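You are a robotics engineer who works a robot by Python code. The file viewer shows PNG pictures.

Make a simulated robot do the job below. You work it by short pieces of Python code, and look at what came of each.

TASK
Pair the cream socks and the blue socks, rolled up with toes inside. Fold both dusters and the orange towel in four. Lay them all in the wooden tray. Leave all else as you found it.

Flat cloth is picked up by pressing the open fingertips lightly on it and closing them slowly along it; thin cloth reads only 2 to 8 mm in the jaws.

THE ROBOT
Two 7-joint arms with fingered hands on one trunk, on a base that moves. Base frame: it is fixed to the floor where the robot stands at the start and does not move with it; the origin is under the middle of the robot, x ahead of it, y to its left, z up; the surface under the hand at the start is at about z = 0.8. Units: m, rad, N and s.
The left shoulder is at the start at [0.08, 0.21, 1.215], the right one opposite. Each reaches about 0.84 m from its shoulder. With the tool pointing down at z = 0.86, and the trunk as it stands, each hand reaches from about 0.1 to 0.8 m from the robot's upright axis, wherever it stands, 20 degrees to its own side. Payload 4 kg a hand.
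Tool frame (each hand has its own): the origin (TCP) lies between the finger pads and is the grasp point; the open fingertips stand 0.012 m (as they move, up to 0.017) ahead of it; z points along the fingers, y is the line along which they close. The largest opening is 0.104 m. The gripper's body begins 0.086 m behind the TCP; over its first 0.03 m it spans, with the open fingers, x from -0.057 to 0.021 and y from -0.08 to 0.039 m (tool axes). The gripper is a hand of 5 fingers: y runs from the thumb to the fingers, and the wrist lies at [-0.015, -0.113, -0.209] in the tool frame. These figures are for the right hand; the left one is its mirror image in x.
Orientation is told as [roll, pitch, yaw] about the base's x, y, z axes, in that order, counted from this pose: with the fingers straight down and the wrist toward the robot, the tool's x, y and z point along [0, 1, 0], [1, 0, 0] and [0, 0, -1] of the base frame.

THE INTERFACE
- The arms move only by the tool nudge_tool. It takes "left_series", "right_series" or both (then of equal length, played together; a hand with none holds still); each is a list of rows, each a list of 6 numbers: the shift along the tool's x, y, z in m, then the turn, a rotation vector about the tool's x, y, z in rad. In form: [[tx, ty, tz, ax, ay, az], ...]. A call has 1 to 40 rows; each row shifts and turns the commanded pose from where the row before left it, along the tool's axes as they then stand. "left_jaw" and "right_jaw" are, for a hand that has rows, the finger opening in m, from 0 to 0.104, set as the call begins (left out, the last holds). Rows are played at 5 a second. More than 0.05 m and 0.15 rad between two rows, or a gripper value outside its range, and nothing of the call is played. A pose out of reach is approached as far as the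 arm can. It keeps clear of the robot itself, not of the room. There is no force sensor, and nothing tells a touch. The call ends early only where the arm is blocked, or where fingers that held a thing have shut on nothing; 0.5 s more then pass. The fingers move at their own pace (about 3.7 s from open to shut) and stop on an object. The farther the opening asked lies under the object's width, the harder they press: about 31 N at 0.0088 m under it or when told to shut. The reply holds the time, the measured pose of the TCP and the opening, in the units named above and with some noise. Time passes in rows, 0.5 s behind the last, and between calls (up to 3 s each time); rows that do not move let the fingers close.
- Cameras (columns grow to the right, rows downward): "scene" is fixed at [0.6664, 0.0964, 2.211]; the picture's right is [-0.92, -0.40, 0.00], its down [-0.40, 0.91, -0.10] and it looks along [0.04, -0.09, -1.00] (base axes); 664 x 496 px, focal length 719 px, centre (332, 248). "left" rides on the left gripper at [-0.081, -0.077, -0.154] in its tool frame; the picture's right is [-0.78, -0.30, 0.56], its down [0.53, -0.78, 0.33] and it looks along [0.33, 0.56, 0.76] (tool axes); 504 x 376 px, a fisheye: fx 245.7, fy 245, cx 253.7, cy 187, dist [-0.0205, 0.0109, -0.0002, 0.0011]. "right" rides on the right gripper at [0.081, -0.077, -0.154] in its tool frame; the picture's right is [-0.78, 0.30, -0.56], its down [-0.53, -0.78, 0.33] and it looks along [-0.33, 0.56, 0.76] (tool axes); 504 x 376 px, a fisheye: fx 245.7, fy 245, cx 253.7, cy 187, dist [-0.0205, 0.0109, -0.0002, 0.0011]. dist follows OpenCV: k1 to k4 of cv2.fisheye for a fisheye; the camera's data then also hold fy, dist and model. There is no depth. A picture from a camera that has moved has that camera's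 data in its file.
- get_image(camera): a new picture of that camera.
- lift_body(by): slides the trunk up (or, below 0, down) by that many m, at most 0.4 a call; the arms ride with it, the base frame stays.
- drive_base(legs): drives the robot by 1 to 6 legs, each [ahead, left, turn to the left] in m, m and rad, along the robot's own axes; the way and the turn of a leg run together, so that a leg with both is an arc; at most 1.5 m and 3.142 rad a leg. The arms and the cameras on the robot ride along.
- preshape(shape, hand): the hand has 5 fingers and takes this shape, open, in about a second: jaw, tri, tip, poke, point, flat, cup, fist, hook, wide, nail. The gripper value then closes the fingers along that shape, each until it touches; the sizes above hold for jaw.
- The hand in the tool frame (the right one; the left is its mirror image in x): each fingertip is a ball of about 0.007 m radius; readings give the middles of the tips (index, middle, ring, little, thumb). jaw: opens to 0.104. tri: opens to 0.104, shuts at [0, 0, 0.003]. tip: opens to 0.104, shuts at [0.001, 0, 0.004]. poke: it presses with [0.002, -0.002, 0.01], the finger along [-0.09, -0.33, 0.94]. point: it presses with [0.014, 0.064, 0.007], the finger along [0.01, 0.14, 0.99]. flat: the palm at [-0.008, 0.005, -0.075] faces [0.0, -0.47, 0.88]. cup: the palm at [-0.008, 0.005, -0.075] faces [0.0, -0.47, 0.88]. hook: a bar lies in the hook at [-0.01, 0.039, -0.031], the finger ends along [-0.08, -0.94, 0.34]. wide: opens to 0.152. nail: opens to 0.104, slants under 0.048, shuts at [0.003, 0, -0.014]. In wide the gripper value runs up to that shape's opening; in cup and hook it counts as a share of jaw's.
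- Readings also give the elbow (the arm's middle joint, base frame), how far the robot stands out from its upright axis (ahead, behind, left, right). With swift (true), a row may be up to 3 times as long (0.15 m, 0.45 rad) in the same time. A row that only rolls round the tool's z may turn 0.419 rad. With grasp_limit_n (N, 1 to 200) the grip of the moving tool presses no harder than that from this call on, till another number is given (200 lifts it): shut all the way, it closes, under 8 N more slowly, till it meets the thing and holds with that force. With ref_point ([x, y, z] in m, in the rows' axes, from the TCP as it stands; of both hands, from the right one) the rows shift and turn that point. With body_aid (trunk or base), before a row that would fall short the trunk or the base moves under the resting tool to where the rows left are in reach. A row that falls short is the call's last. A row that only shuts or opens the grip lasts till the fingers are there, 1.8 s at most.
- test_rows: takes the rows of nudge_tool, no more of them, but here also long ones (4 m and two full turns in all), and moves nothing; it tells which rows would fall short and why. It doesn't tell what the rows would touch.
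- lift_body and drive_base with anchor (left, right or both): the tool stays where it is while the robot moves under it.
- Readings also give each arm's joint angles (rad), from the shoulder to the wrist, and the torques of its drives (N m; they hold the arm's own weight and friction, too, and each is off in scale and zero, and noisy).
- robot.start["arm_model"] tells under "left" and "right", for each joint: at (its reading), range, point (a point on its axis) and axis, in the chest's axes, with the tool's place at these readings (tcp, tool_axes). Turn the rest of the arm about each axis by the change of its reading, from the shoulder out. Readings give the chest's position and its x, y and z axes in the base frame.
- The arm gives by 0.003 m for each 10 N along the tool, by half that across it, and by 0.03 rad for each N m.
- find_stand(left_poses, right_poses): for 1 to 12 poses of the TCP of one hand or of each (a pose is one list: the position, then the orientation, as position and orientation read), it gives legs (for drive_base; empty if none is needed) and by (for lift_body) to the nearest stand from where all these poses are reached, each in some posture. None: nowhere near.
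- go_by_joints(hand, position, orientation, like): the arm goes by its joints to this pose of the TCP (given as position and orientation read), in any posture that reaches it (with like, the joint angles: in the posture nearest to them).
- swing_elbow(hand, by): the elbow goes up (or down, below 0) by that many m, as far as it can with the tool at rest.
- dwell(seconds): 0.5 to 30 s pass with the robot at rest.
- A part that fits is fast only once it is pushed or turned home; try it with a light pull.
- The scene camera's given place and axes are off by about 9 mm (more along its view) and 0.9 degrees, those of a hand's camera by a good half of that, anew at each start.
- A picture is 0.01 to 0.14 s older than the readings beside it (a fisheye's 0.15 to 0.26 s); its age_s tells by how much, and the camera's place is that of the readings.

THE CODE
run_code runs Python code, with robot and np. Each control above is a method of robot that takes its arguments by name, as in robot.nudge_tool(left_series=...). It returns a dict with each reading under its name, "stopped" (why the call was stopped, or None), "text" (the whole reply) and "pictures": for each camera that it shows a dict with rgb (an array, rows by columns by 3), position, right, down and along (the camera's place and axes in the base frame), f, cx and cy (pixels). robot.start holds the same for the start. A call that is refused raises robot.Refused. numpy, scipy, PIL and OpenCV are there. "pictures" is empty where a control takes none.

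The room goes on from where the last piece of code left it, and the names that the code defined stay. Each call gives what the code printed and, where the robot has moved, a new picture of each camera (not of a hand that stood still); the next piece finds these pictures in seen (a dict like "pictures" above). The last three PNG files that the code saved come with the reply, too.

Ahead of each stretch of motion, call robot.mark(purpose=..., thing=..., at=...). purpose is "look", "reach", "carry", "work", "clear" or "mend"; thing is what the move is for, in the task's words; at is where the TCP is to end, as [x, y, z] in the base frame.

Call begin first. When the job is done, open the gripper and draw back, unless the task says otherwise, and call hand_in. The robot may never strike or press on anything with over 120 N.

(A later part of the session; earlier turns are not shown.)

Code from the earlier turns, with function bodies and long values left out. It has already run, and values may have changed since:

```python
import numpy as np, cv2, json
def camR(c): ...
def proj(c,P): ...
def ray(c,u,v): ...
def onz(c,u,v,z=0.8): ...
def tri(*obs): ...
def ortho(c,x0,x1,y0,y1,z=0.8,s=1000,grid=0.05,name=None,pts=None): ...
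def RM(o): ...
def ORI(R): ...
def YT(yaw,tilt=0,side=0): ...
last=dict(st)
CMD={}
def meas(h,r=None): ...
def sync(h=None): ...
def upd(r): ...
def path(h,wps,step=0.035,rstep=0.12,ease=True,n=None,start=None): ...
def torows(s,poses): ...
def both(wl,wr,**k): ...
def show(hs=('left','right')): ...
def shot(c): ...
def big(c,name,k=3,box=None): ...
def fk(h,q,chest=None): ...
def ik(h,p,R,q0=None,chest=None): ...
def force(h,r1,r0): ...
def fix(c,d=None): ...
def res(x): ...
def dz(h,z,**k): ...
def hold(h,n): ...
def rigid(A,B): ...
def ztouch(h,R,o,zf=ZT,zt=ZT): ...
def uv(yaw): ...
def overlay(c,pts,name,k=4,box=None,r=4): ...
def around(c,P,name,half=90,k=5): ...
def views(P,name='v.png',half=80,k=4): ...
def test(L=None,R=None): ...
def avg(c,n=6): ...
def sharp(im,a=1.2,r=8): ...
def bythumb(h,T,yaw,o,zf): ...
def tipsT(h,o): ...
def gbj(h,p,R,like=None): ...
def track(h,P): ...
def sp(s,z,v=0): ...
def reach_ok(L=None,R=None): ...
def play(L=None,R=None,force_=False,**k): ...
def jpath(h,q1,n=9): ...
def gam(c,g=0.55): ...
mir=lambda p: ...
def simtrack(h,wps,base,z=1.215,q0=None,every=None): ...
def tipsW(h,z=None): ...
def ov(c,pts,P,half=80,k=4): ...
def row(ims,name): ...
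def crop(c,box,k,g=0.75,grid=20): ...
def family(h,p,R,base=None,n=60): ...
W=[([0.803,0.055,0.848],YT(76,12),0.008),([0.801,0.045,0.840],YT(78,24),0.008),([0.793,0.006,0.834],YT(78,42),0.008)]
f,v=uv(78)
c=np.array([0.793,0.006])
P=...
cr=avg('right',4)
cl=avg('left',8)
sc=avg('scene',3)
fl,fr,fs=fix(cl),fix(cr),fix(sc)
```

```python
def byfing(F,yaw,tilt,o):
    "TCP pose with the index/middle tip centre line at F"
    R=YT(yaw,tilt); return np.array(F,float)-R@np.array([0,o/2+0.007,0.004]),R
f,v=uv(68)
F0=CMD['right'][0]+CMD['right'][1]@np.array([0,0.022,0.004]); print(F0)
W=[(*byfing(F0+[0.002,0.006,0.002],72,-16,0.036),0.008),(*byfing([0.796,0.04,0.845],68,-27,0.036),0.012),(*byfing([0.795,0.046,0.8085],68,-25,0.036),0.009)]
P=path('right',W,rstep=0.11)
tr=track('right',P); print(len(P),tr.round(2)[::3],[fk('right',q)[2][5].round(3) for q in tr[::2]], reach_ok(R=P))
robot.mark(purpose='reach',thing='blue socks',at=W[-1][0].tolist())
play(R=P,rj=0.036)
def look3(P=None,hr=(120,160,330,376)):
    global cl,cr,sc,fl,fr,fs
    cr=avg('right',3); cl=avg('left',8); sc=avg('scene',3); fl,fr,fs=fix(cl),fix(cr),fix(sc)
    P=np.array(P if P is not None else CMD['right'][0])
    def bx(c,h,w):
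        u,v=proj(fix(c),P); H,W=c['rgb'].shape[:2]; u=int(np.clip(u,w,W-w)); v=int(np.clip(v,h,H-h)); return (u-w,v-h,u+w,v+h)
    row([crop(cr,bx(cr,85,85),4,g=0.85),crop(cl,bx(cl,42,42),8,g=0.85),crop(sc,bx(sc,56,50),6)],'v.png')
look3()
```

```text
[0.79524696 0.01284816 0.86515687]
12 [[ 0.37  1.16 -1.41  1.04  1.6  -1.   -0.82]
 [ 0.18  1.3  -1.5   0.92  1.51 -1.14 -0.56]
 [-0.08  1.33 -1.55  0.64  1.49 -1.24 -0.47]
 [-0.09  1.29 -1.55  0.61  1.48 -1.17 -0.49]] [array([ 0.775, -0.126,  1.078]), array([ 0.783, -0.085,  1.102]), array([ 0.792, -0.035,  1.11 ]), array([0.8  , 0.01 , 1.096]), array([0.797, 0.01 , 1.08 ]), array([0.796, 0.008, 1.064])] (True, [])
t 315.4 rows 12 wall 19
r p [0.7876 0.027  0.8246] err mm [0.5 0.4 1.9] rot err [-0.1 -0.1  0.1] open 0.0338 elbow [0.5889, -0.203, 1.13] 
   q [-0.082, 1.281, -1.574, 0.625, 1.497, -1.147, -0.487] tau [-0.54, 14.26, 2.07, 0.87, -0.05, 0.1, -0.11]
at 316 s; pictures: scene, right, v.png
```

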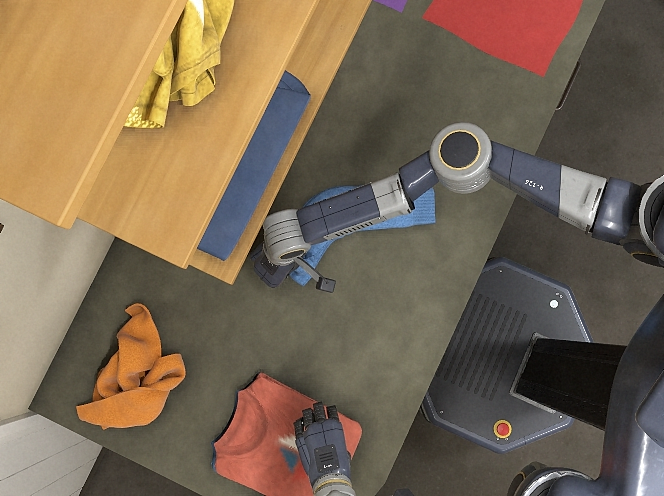

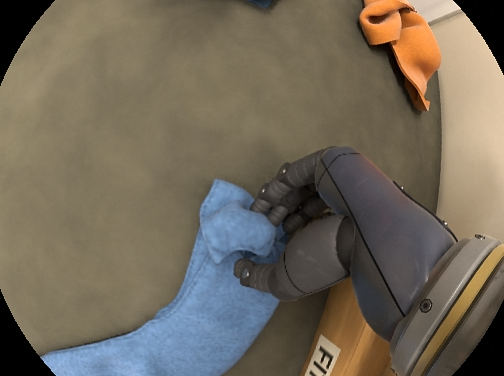

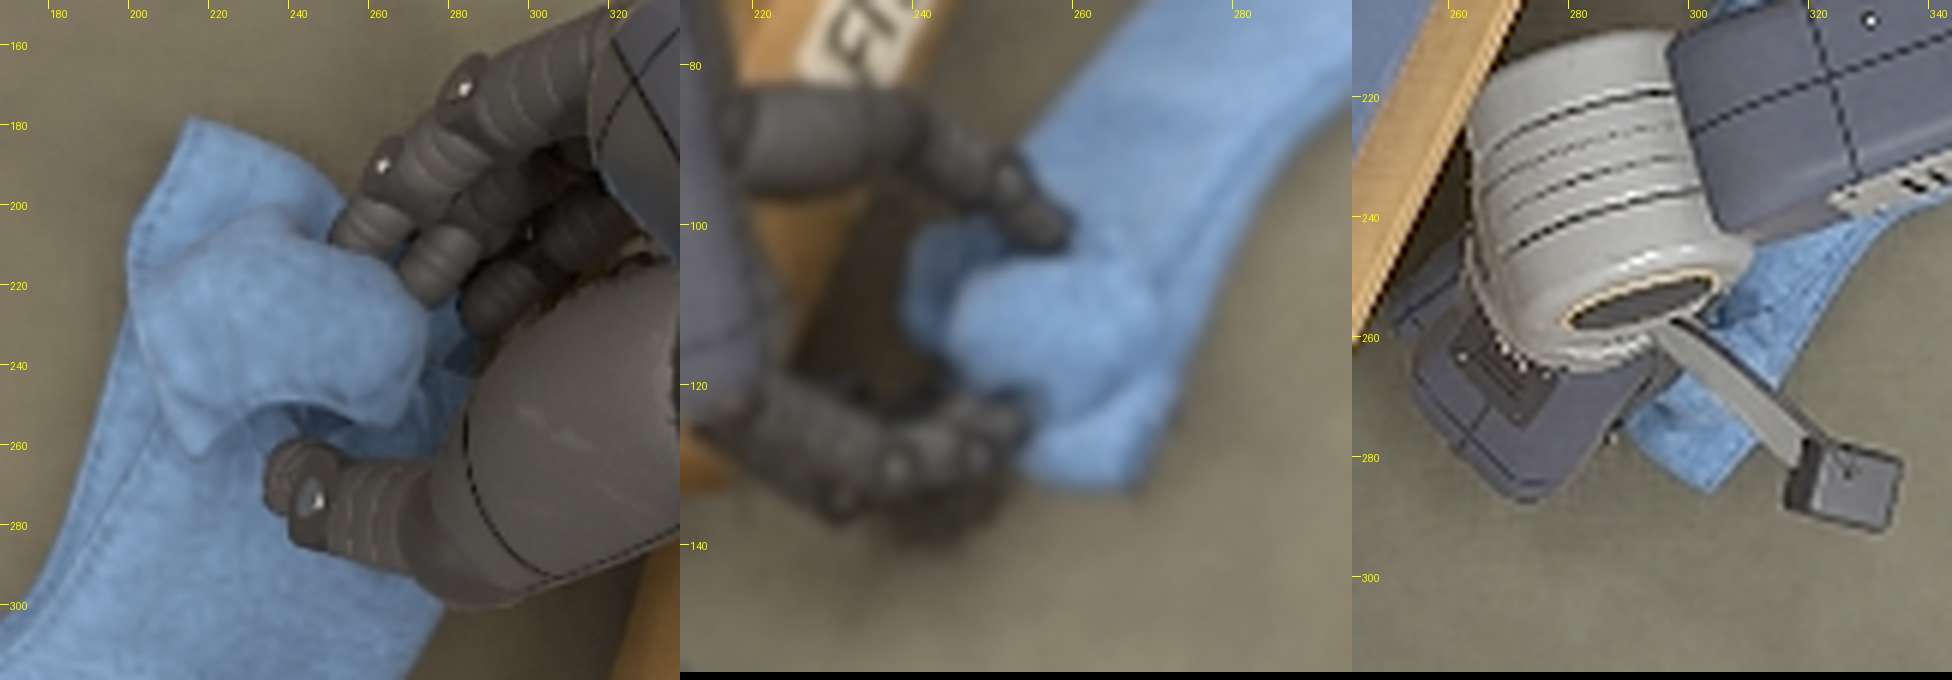

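```python
print(tipsW('right').round(4))
print('notch',tri((fr,241,249),(fl,254,104)))
print('left spike',tri((fr,216,264),(fl,267,104)), [proj(fs,onz(fr,216,264,z)).round() for z in (0.82,0.83,0.84,0.85)])
print('right spike',tri((fr,267,256),(fl,247,105)))
print('crest',tri((fr,268,228),(fl,245,113)))
print('rear left',tri((fr,216,179),(fs,304,286),(fl,268,133)))
crop(cr,(185,165,305,285),9,g=0.85,grid=10).save('b.png'); crop(cl,(228,85,288,145),16,g=0.85,grid=10).save('a.png')
```

```text
[[0.7893 0.048  0.8111]
 [0.8053 0.0428 0.8097]
 [0.8203 0.0375 0.8122]
 [0.8388 0.0396 0.8236]
 [0.7785 0.0038 0.8325]]
notch (array([0.77068572, 0.01967321, 0.84412128]), [array([ 1. , -0.6]), array([ 0.4, -0.2])])
left spike (array([ 7.63087196e-01, -1.92893394e-04,  8.17787389e-01]), [array([ 1.5, -1.1]), array([ 0.5, -0.5])]) [array([312., 253.]), array([313., 255.]), array([313., 256.]), array([314., 258.])]
right spike (array([0.79277293, 0.01520041, 0.84104863]), [array([ 0.7, -0.4]), array([ 0.3, -0.1])])
crest (array([0.78959022, 0.03609888, 0.84097343]), [array([ 1.1, -0.5]), array([ 0.4, -0.2])])
rear left (array([0.75176281, 0.06429805, 0.80413713]), [array([-2.5,  0.1]), array([-0.7, -0.2]), array([-0.3, -0. ])])
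at 316 s; pictures: b.png, a.png
```

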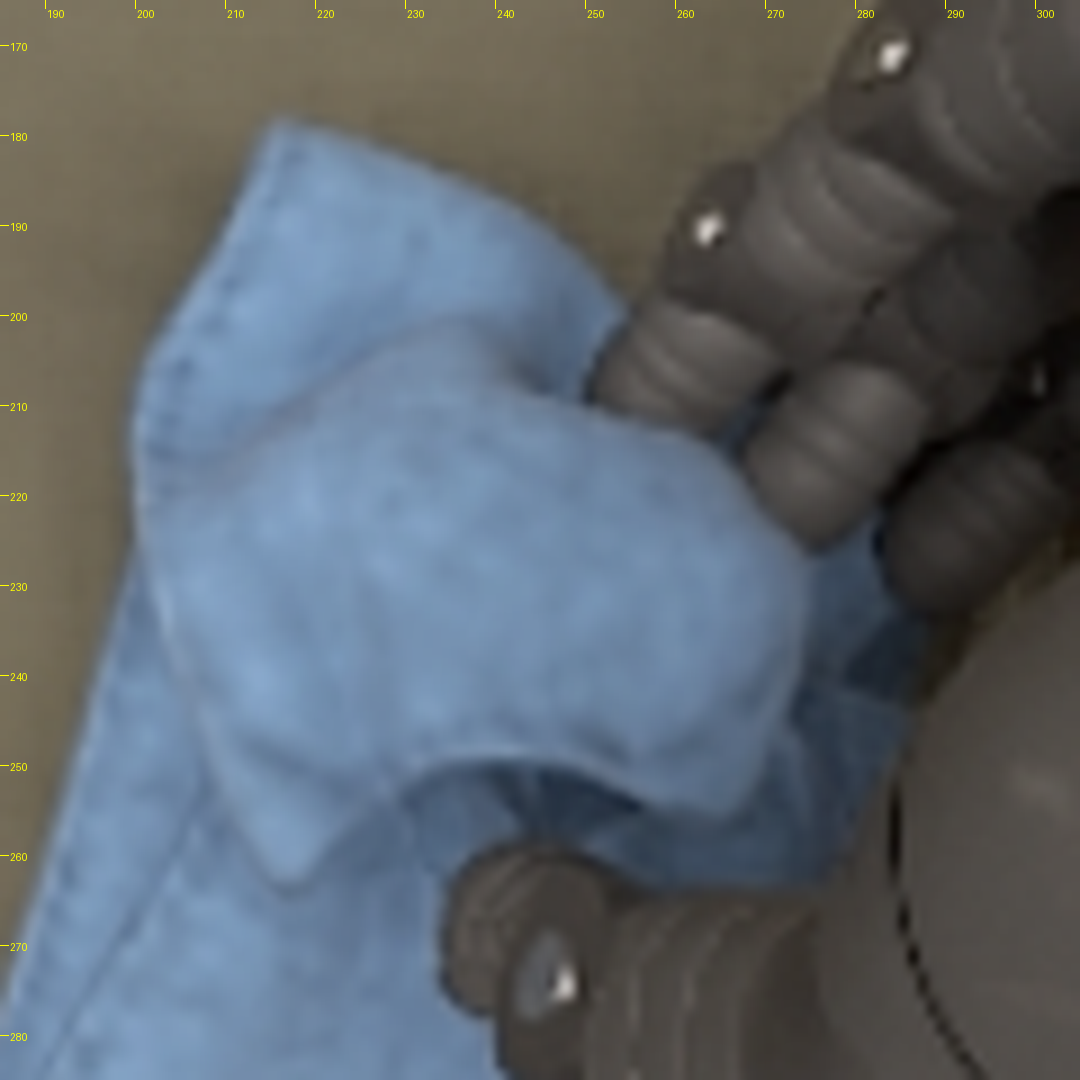

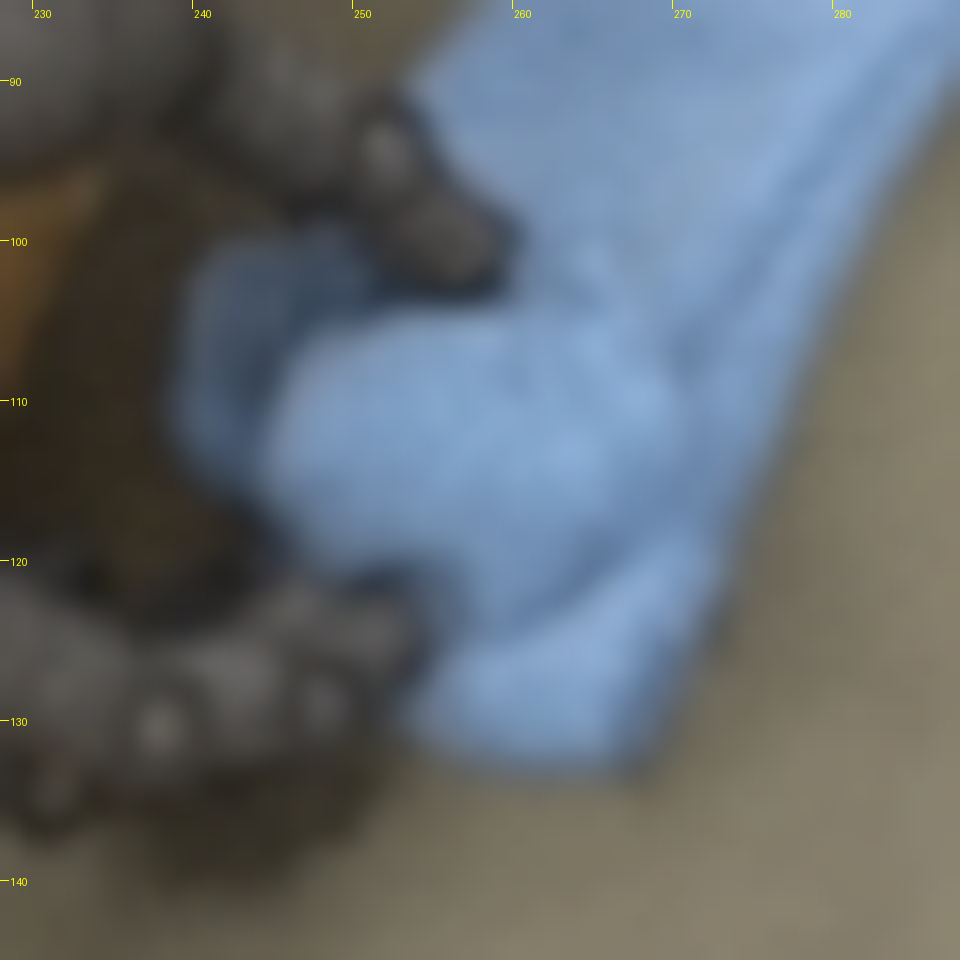

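```python
robot.mark(purpose='work',thing='toes of the blue socks',at=[0.785,0.024,0.823])
W=[(*byfing([0.7955,0.047,0.826],68,-28,0.036),0.008),(*byfing([0.792,0.038,0.833],68,-28,0.036),0.006)]
P=path('right',W,ease=False); print([fk('right',q)[2][5].round(3) for q in track('right',P)])
play(R=P,quiet=True)
cr=avg('right',2); cl=avg('left',5); a=[crop(cr,(185,165,305,285),5,g=0.85),crop(cl,(228,85,288,145),10,g=0.85)]
print(tipsW('right').round(4)); row(a,'v.png')
```

```text
[array([0.798, 0.013, 1.069]), array([0.8  , 0.018, 1.076]), array([0.801, 0.021, 1.081]), array([0.8  , 0.017, 1.084]), array([0.798, 0.012, 1.086])]
[[ 0.7865  0.041   0.8331]
 [ 0.8021  0.0347  0.8325]
 [ 0.8172  0.0296  0.835 ]
 [ 0.8359  0.0321  0.8458]
 [ 0.7757 -0.0032  0.8574]]
at 317 s; pictures: scene, right, v.png
```

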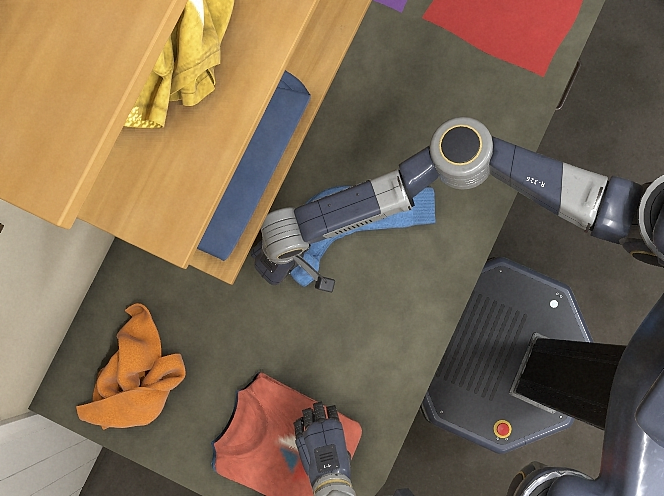

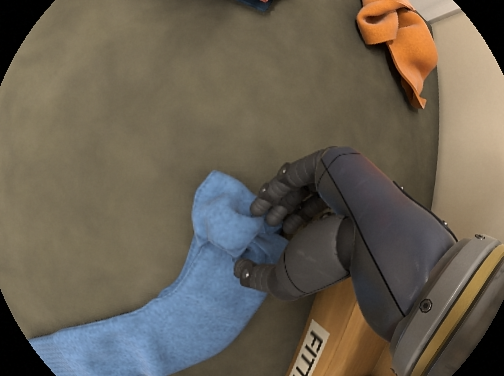

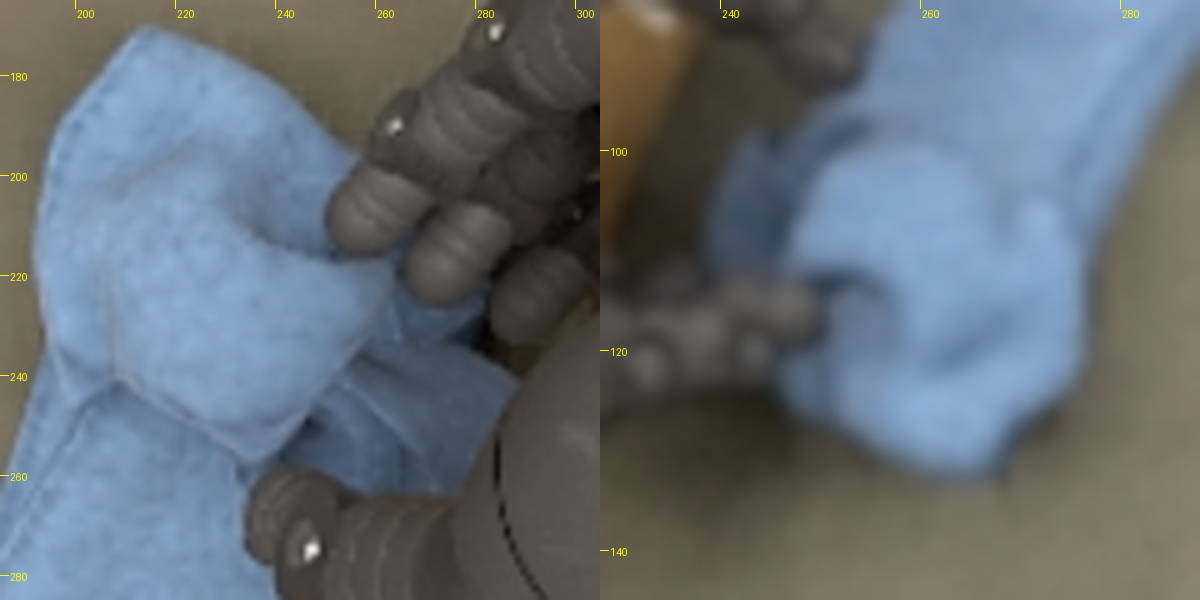

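```python
cr=avg('right',4); cl=avg('left',10); sc=avg('scene',3); fl,fr,fs=fix(cl),fix(cr),fix(sc)
print('rear left',tri((fr,215,170),(fl,266,132)))
print('left spike',tri((fr,198,250),(fl,272,105)))
print('right spike',tri((fr,236,259),(fl,256,99)))
print('crest',tri((fr,263,218),(fl,247,111)))
print('rear mid',[onz(fr,256,196,z).round(3) for z in (0.805,0.815,0.825)],[onz(fl,248,126,z).round(3) for z in (0.805,0.815,0.825)])
row([ortho(fs,0.70,0.87,-0.08,0.1,z=0.815,s=3400,grid=0.02),ortho(fr,0.70,0.87,-0.08,0.1,z=0.815,s=3400,grid=0.02),ortho(fl,0.70,0.87,-0.08,0.1,z=0.815,s=3400,grid=0.02)],'o.png')
```

```text
rear left (array([0.75215791, 0.06464707, 0.80871884]), [array([ 0.4, -0.2]), array([ 0.2, -0.1])])
left spike (array([ 0.75267934, -0.00417816,  0.81184884]), [array([ 4.6, -3.9]), array([ 1.9, -1.9])])
right spike (array([ 0.779165  , -0.00394675,  0.83523379]), [array([ 2.3, -1.6]), array([ 0.9, -0.7])])
crest (array([0.79021175, 0.03165746, 0.84006161]), [array([-2.1,  1. ]), array([-0.9,  0.4])])
rear mid [array([0.796, 0.048, 0.805]), array([0.792, 0.049, 0.815]), array([0.788, 0.049, 0.825])] [array([0.809, 0.041, 0.805]), array([0.798, 0.049, 0.815]), array([0.787, 0.057, 0.825])]
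at 317 s; pictures: o.png
```

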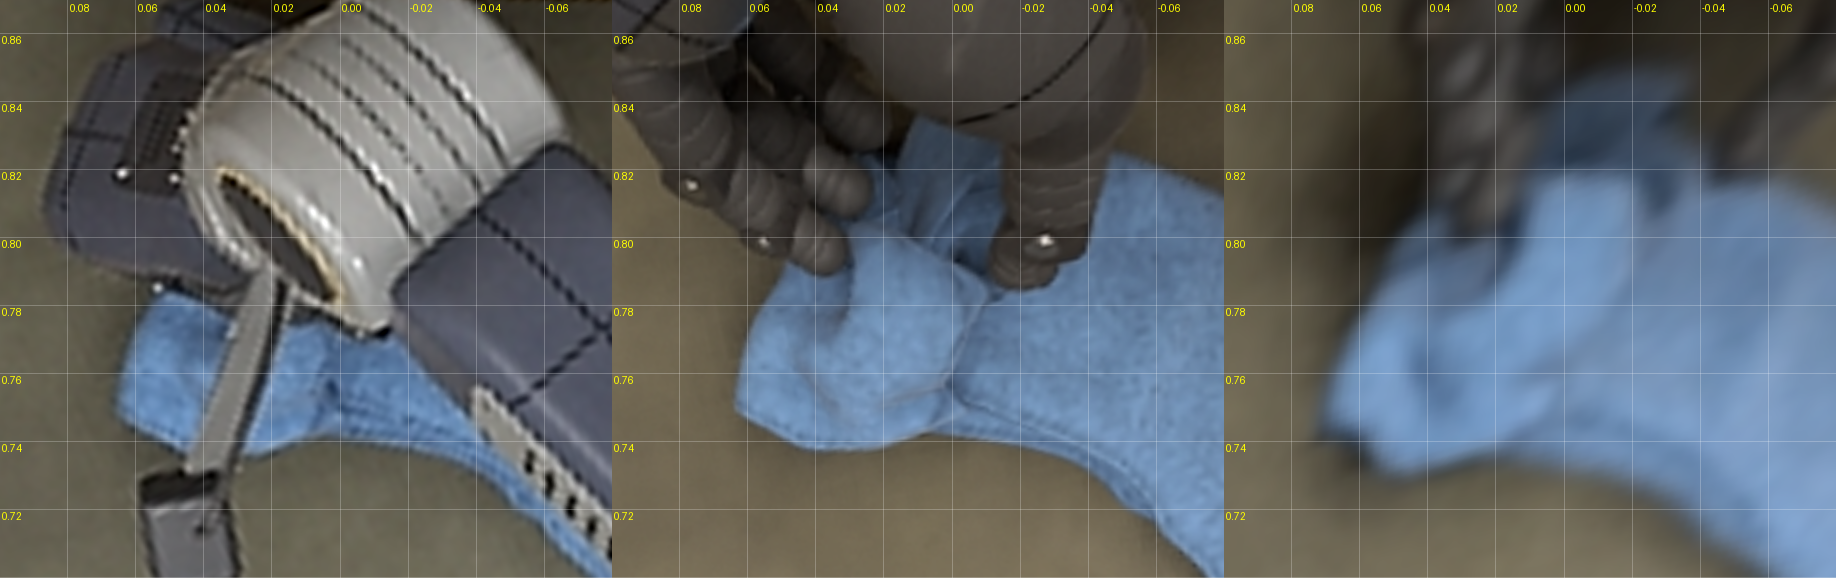

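```python
robot.mark(purpose='work',thing='blue socks',at=[0.791,0.031,0.821])
f,v=uv(68)
W=[(*byfing([0.801,0.057,0.832],68,-25,0.034),0.009),(*byfing([0.802,0.058,0.8085],68,-18,0.034),0.007)]
P=path('right',W,ease=False); print([fk('right',q)[2][5].round(3) for q in track('right',P)][::2])
play(R=P,quiet=True); print(tipsW('right').round(4))
cr=avg('right',2); a=crop(cr,(185,165,305,285),5,g=0.85)
p,R=CMD['right']; P=path('right',[([*(p[:2]-0.006*f),p[2]],R)],n=7,ease=False); P=P+[P[-1]]*2
play(R=P,rj=0,grasp_limit_n=9); print(last['right_fingertips'])
cr=avg('right',2); cl=avg('left',6); row([a,crop(cr,(185,165,305,285),5,g=0.85),crop(cl,(228,85,288,145),10,g=0.85)],'v.png')
```

```text
[array([0.8  , 0.017, 1.086]), array([0.801, 0.018, 1.083]), array([0.796, 0.005, 1.072]), array([ 0.792, -0.008,  1.054])]
[[0.7966 0.0615 0.8087]
 [0.8122 0.0554 0.808 ]
 [0.8272 0.0498 0.8105]
 [0.8452 0.0506 0.8228]
 [0.7846 0.0141 0.8251]]
t 322.6 rows 9 wall 29
r p [0.7919 0.0328 0.8197] err mm [ 0.2  0.4 -0. ] rot err [ 0.1 -0.   0. ] open 0.0 elbow [0.585, -0.228, 1.119] 
   q [0.005, 1.243, -1.548, 0.724, 1.494, -1.04, -0.501] tau [0.23, 15.76, 2.91, 1.74, 0.06, 0.19, -0.07]
[[0.0063, 0.0065, 0.0053], [-0.0105, 0.0055, 0.005], [-0.0269, -0.0005, -0.0001], [-0.0437, 0.0017, -0.0119], [0.0, -0.0109, 0.0041]]
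at 323 s; pictures: scene, right, v.png
```

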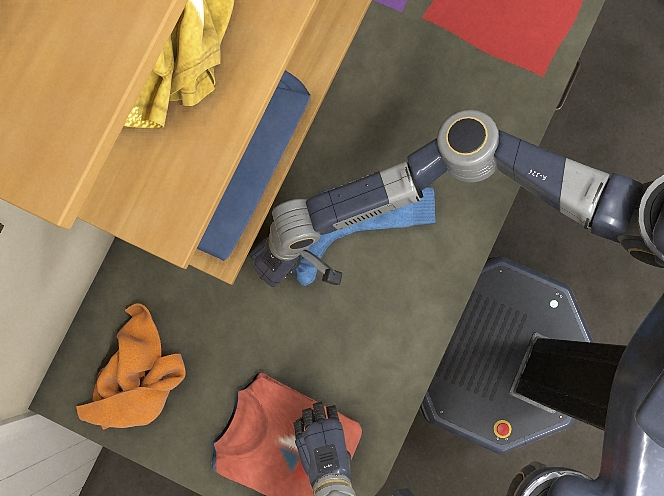

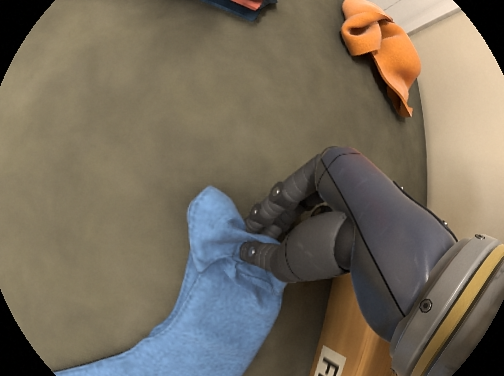

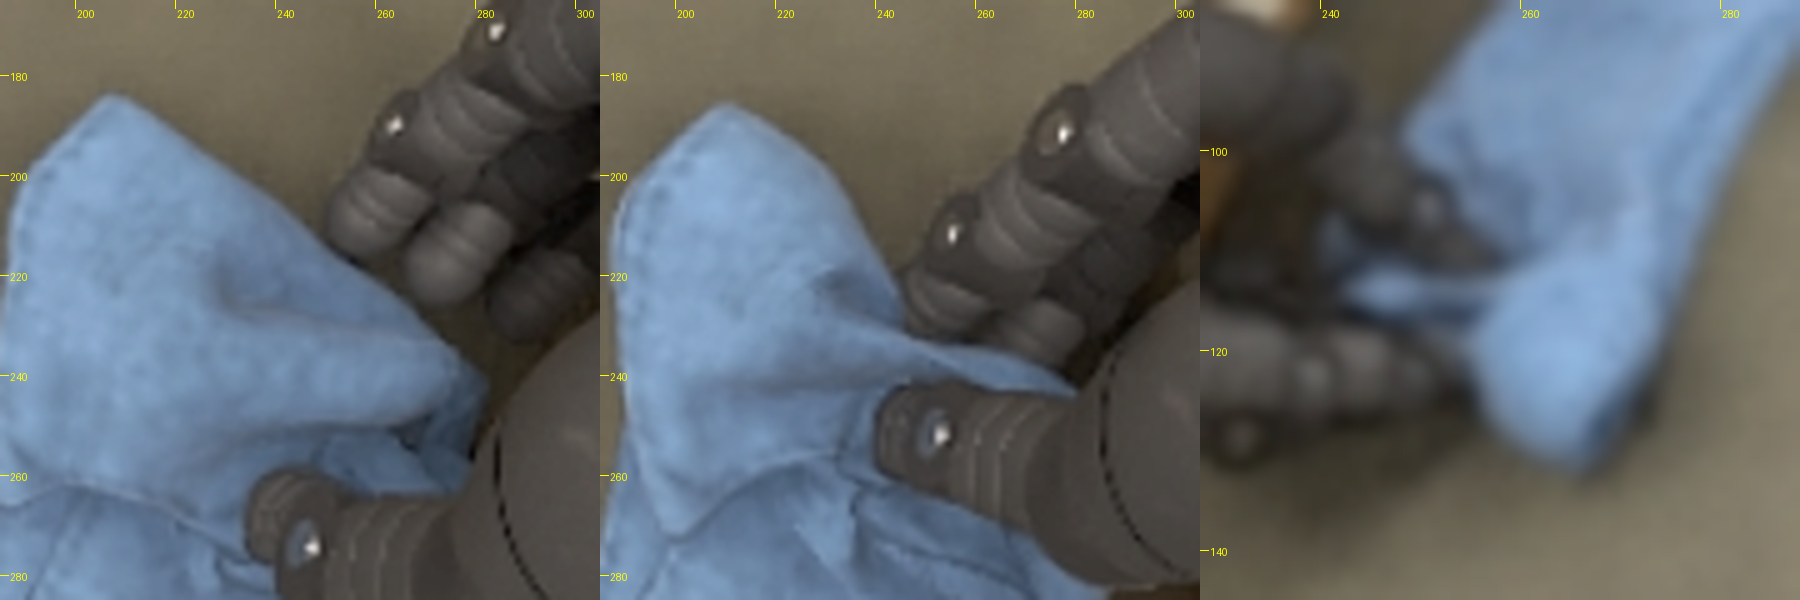

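```python
robot.mark(purpose='work',thing='blue socks',at=[0.781,-0.002,0.856])
W=[([0.789,0.024,0.843],YT(68,-4),0.008),([0.781,-0.002,0.856],YT(66,16),0.008)]
P=path('right',W,rstep=0.1); play(R=P); look3()
```

```text
t 325.0 rows 9 wall 22
r p [ 0.7814 -0.0026  0.8562] err mm [ 0.4 -0.6  0.2] rot err [ 0.1  0.1 -0.2] open 0.0 elbow [0.496, -0.356, 1.042] 
   q [0.574, 0.958, -1.436, 1.232, 1.573, -0.719, -0.812] tau [-0.71, 12.39, 4.26, 4.39, 0.44, 0.84, -0.02]
at 326 s; pictures: scene, right, v.png
```

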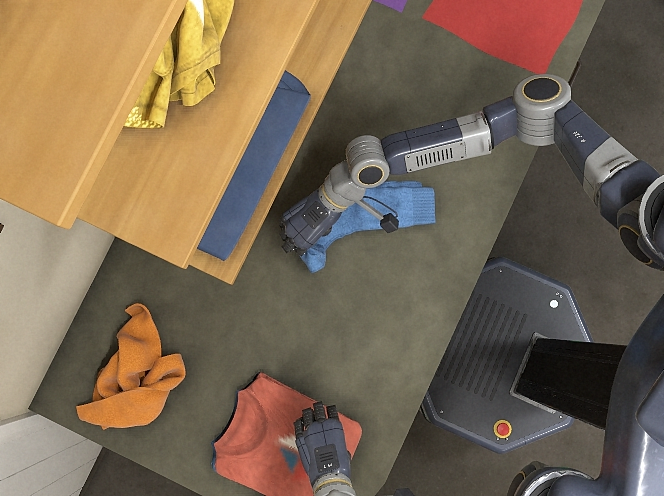

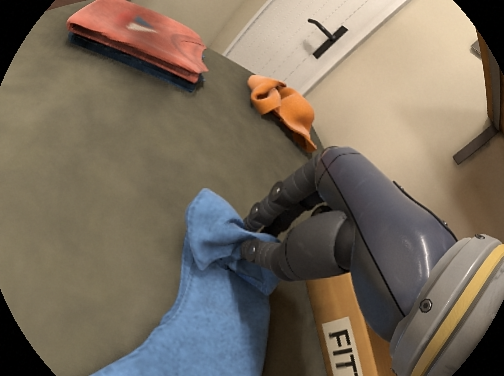

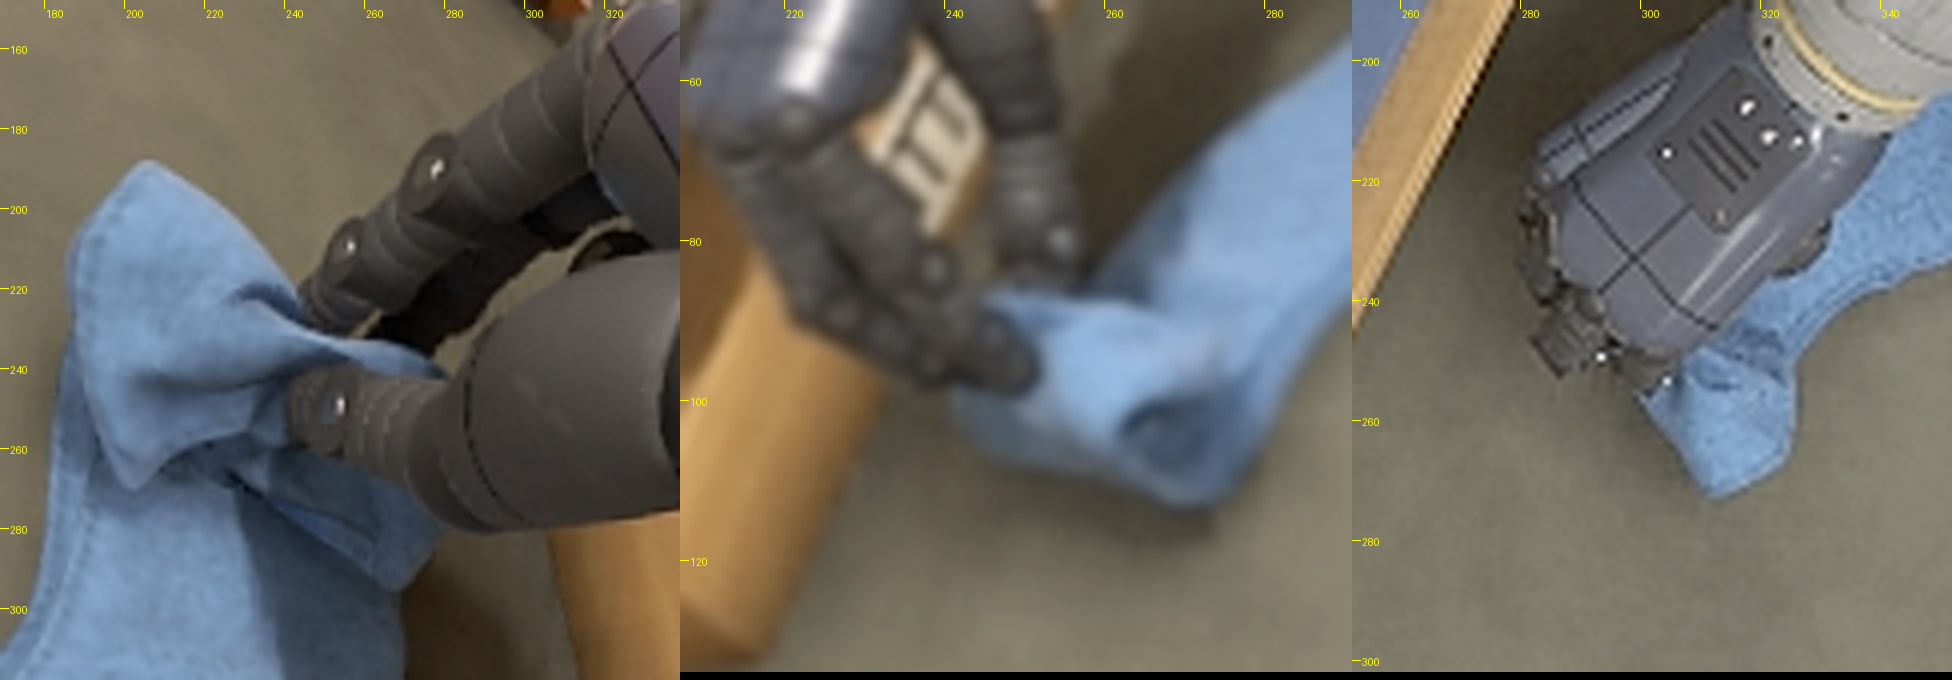

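```python
robot.mark(purpose='work',thing='blue socks',at=[0.774,-0.048,0.836])
W=[([0.777,-0.03,0.850],YT(63,33),0.008),([0.774,-0.048,0.836],YT(60,46),0.008)]
P=path('right',W,rstep=0.1); play(R=P); look3()
```

```text
t 327.8 rows 9 wall 20
r p [ 0.7738 -0.0482  0.8356] err mm [-0.2 -0.2 -0.4] rot err [-0.1 -0.  -0.3] open 0.0 elbow [0.379, -0.315, 0.946] 
   q [0.813, 0.48, -1.133, 1.121, 2.033, -0.855, -1.747] tau [-0.02, 9.2, 2.41, 6.36, 0.93, -0.16, -0.05]
at 328 s; pictures: scene, right, v.png
```

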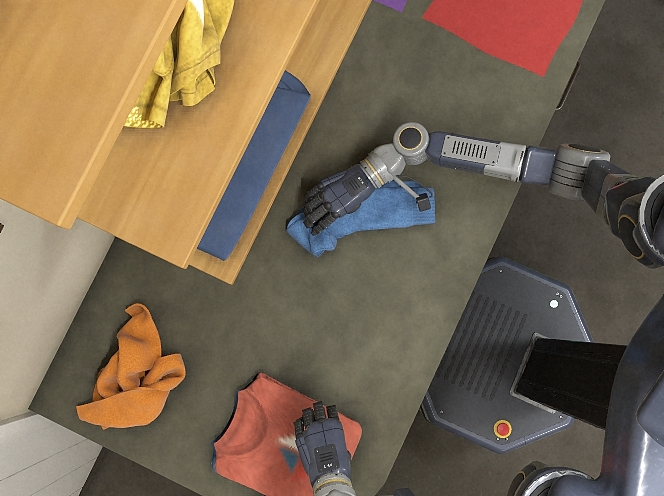

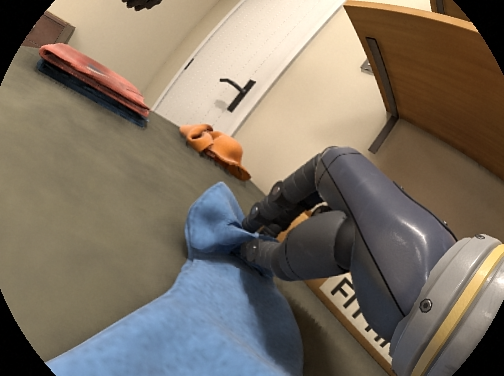

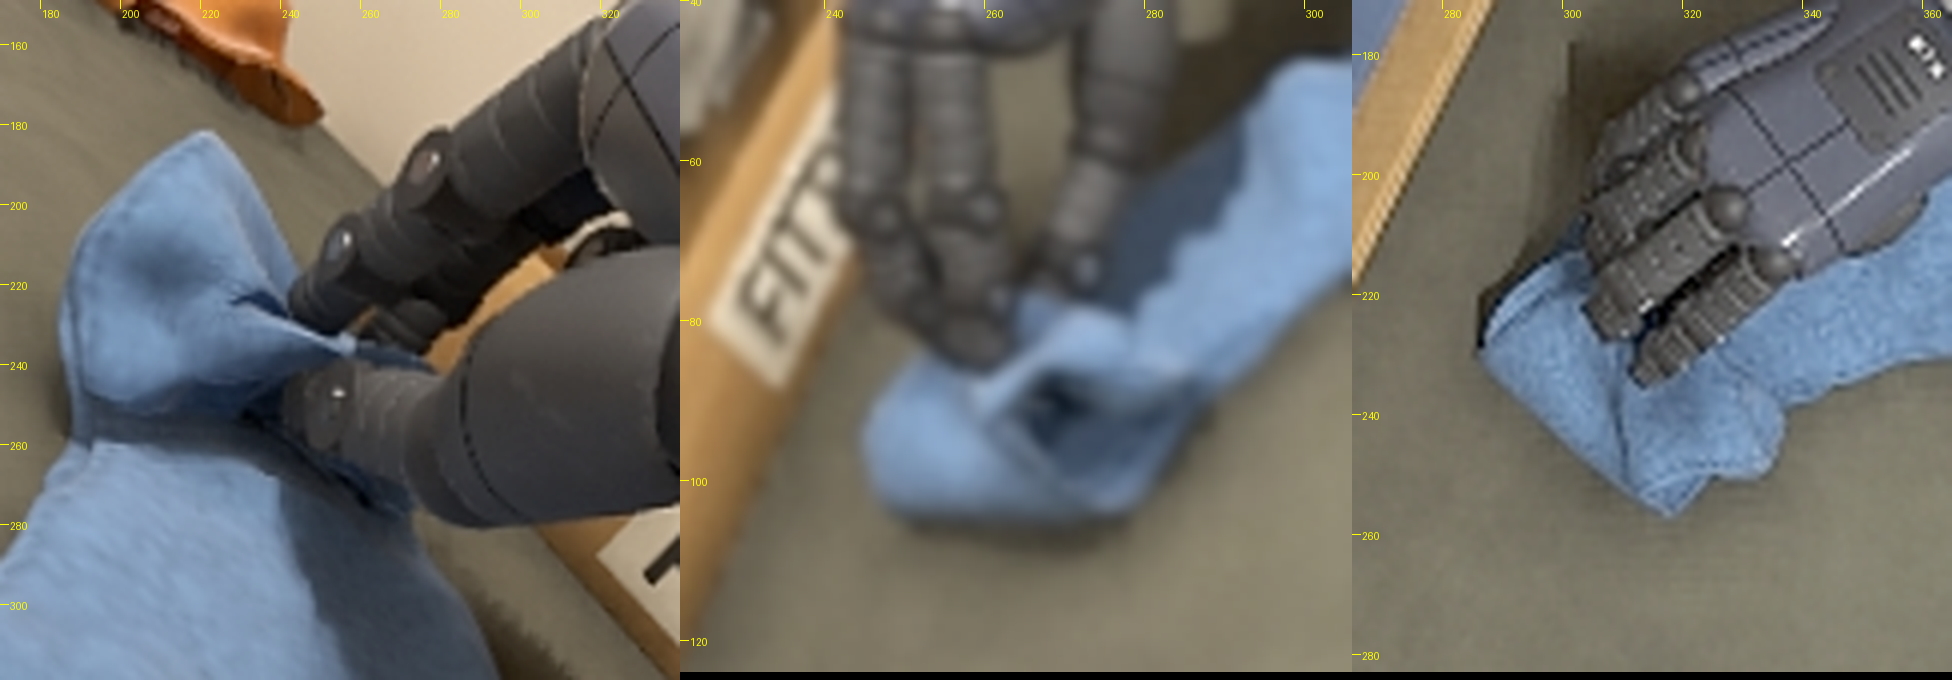

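```python
f,v=uv(60); c=np.array([0.774,-0.048])
robot.mark(purpose='work',thing='blue socks',at=[0.75,-0.08,0.83])
P=path('right',[([*(c-0.014*f+0.002*v),0.834],YT(60,28),0.004),([*(c-0.028*f+0.006*v),0.832],YT(60,12),0.004),([*(c-0.042*f+0.008*v),0.830],YT(58,4),0.005),([*(c-0.046*f+0.008*v),0.85],YT(56,0),0.01),([*(c-0.01*f),0.878],YT(58,-5),0.018)],rstep=0.1,ease=False)
play(R=P,rj=0.034); look3([0.77,-0.04,0.82])
row([ortho(fs,0.68,0.87,-0.14,0.05,z=0.82,s=3200,grid=0.02),ortho(fr,0.68,0.87,-0.14,0.05,z=0.82,s=3200,grid=0.02),ortho(fl,0.68,0.87,-0.14,0.05,z=0.82,s=3200,grid=0.02)],'o.png')
```

```text
t 331.4 rows 15 wall 25
r p [ 0.7693 -0.0568  0.878 ] err mm [ 0.3 -0.1  0. ] rot err [ 0.1 -0.   0.1] open 0.0356 elbow [0.525, -0.367, 1.093] 
   q [0.55, 1.155, -1.477, 1.325, 1.299, -1.014, -0.297] tau [0.06, 12.08, 4.86, 3.55, 0.07, 0.86, -0.07]
at 331 s; pictures: scene, right, v.png, o.png
```

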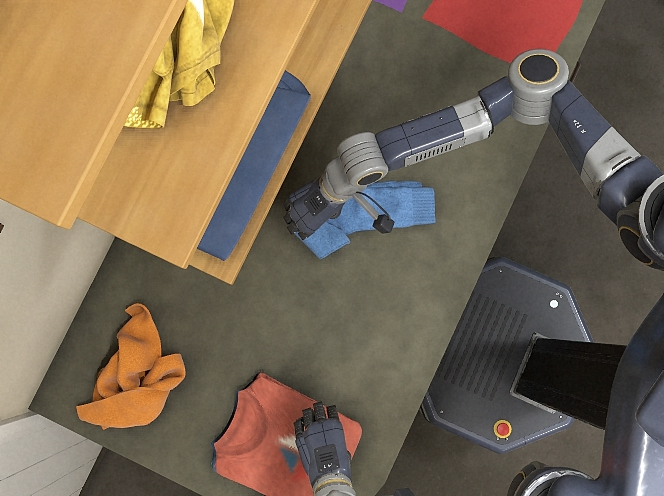

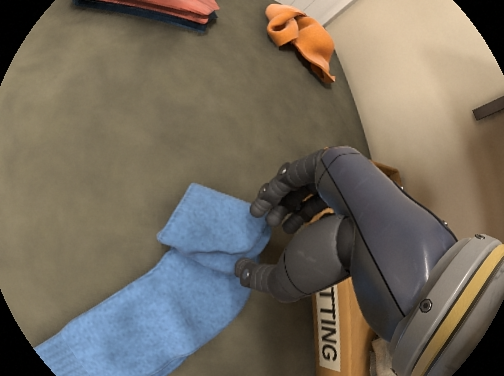

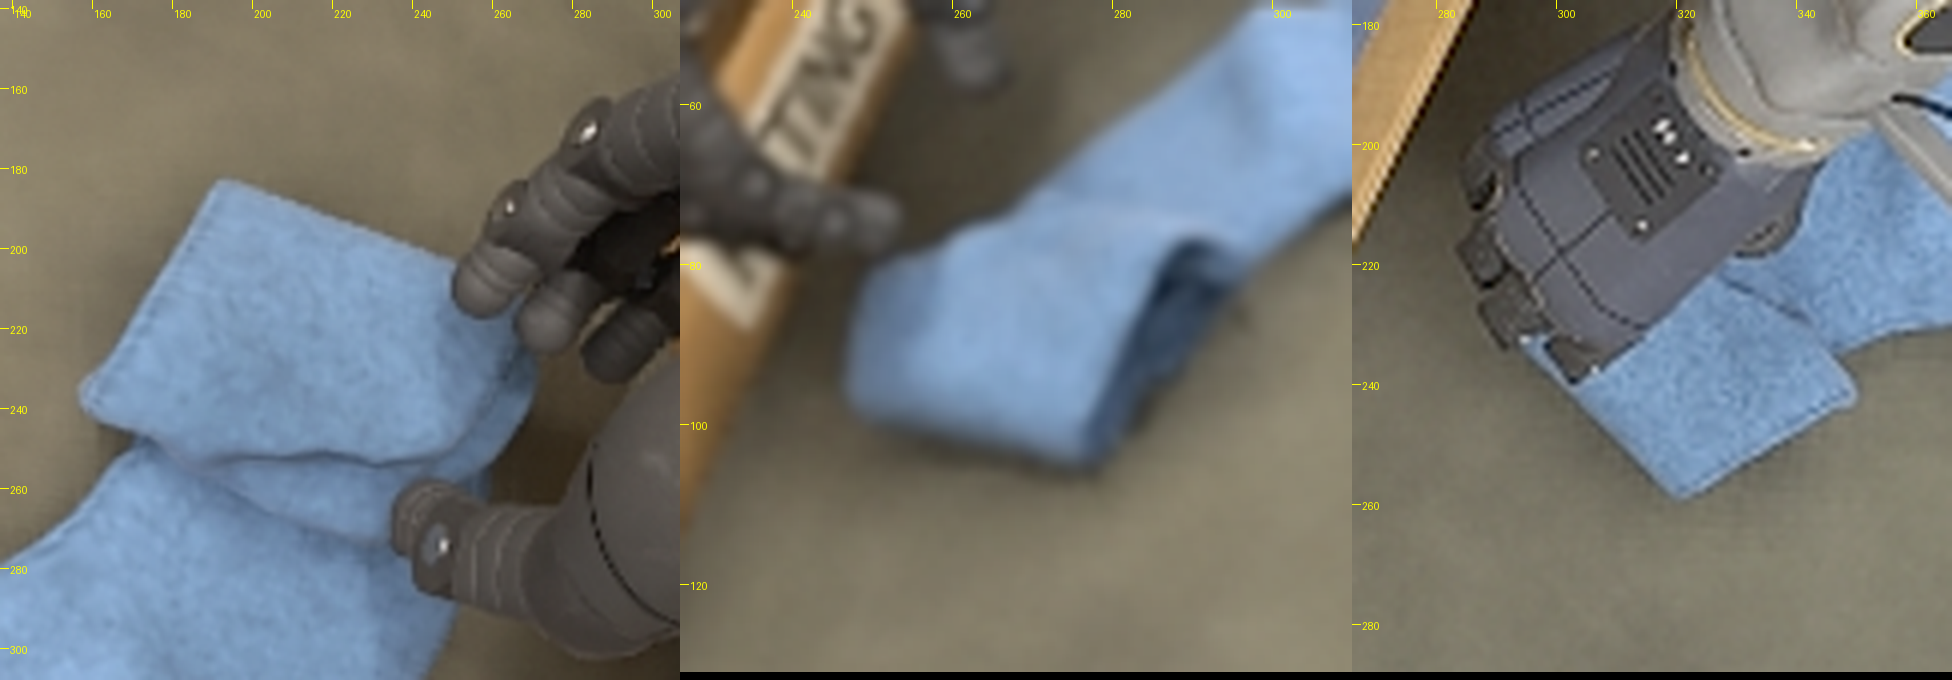

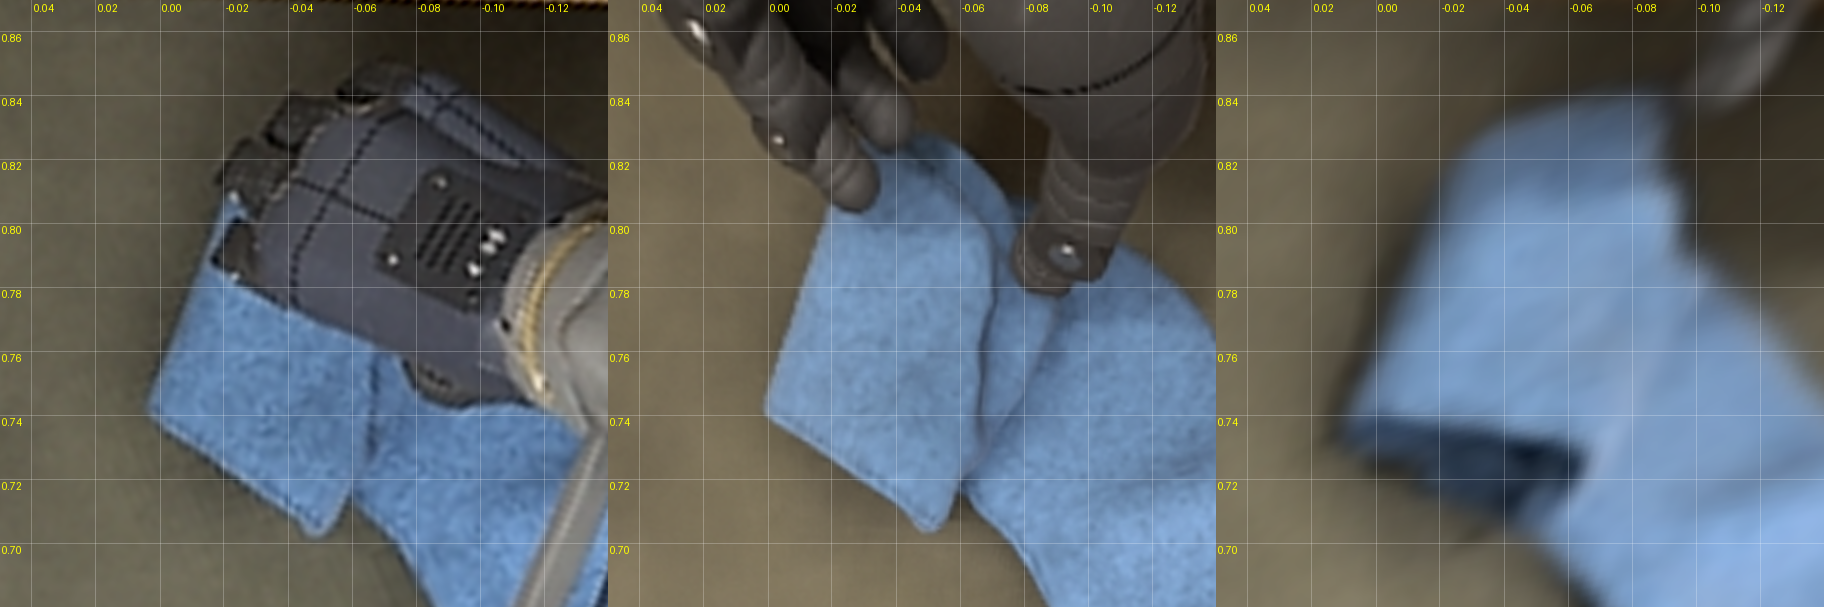

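```python
robot.mark(purpose='work',thing='blue socks',at=[0.771,-0.029,0.82])
f,v=uv(66)
W=[(*byfing([0.785,0.001,0.845],66,-17,0.036),0.016),(*byfing([0.785,0.001,0.8085],66,-17,0.036),0.009)]
P=path('right',W,ease=False); print([fk('right',q)[2][5].round(3) for q in track('right',P)][::2])
play(R=P,rj=0.037,quiet=True); print(tipsW('right').round(4))
cr=avg('right',2); a=crop(cr,(165,165,305,305),4,g=0.85)
p,R=CMD['right']; P=path('right',[([*(p[:2]-0.008*f),p[2]],R)],n=7,ease=False); P=P+[P[-1]]*2
play(R=P,rj=0,grasp_limit_n=9); print(last['right_fingertips'])
cr=avg('right',2); cl=avg('left',6); row([a,crop(cr,(165,165,305,305),4,g=0.85),crop(cl,(235,60,305,130),8,g=0.85)],'v.png')
```

```text
[array([ 0.747, -0.114,  1.095]), array([ 0.77 , -0.069,  1.088]), array([ 0.77 , -0.069,  1.071]), array([ 0.77 , -0.069,  1.053])]
[[ 0.7793  0.0037  0.8079]
 [ 0.7955 -0.0032  0.8087]
 [ 0.8107 -0.0083  0.8119]
 [ 0.8275 -0.0104  0.8228]
 [ 0.7645 -0.0451  0.825 ]]
t 335.3 rows 9 wall 22
r p [ 0.7732 -0.0273  0.8198] err mm [ 0.7 -0.2  0.2] rot err [ 0.   0.1 -0.3] open 0.0 elbow [0.564, -0.2969, 1.1] 
   q [0.258, 1.178, -1.527, 0.995, 1.363, -1.073, -0.433] tau [0.0, 13.76, 3.56, 2.27, 0.04, 0.21, -0.06]
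[[0.0057, 0.0027, 0.004], [-0.0105, 0.0053, 0.0053], [-0.0282, 0.0003, 0.0012], [-0.0434, 0.0021, -0.0115], [-0.0002, -0.0163, 0.0041]]
at 336 s; pictures: scene, right, v.png
```

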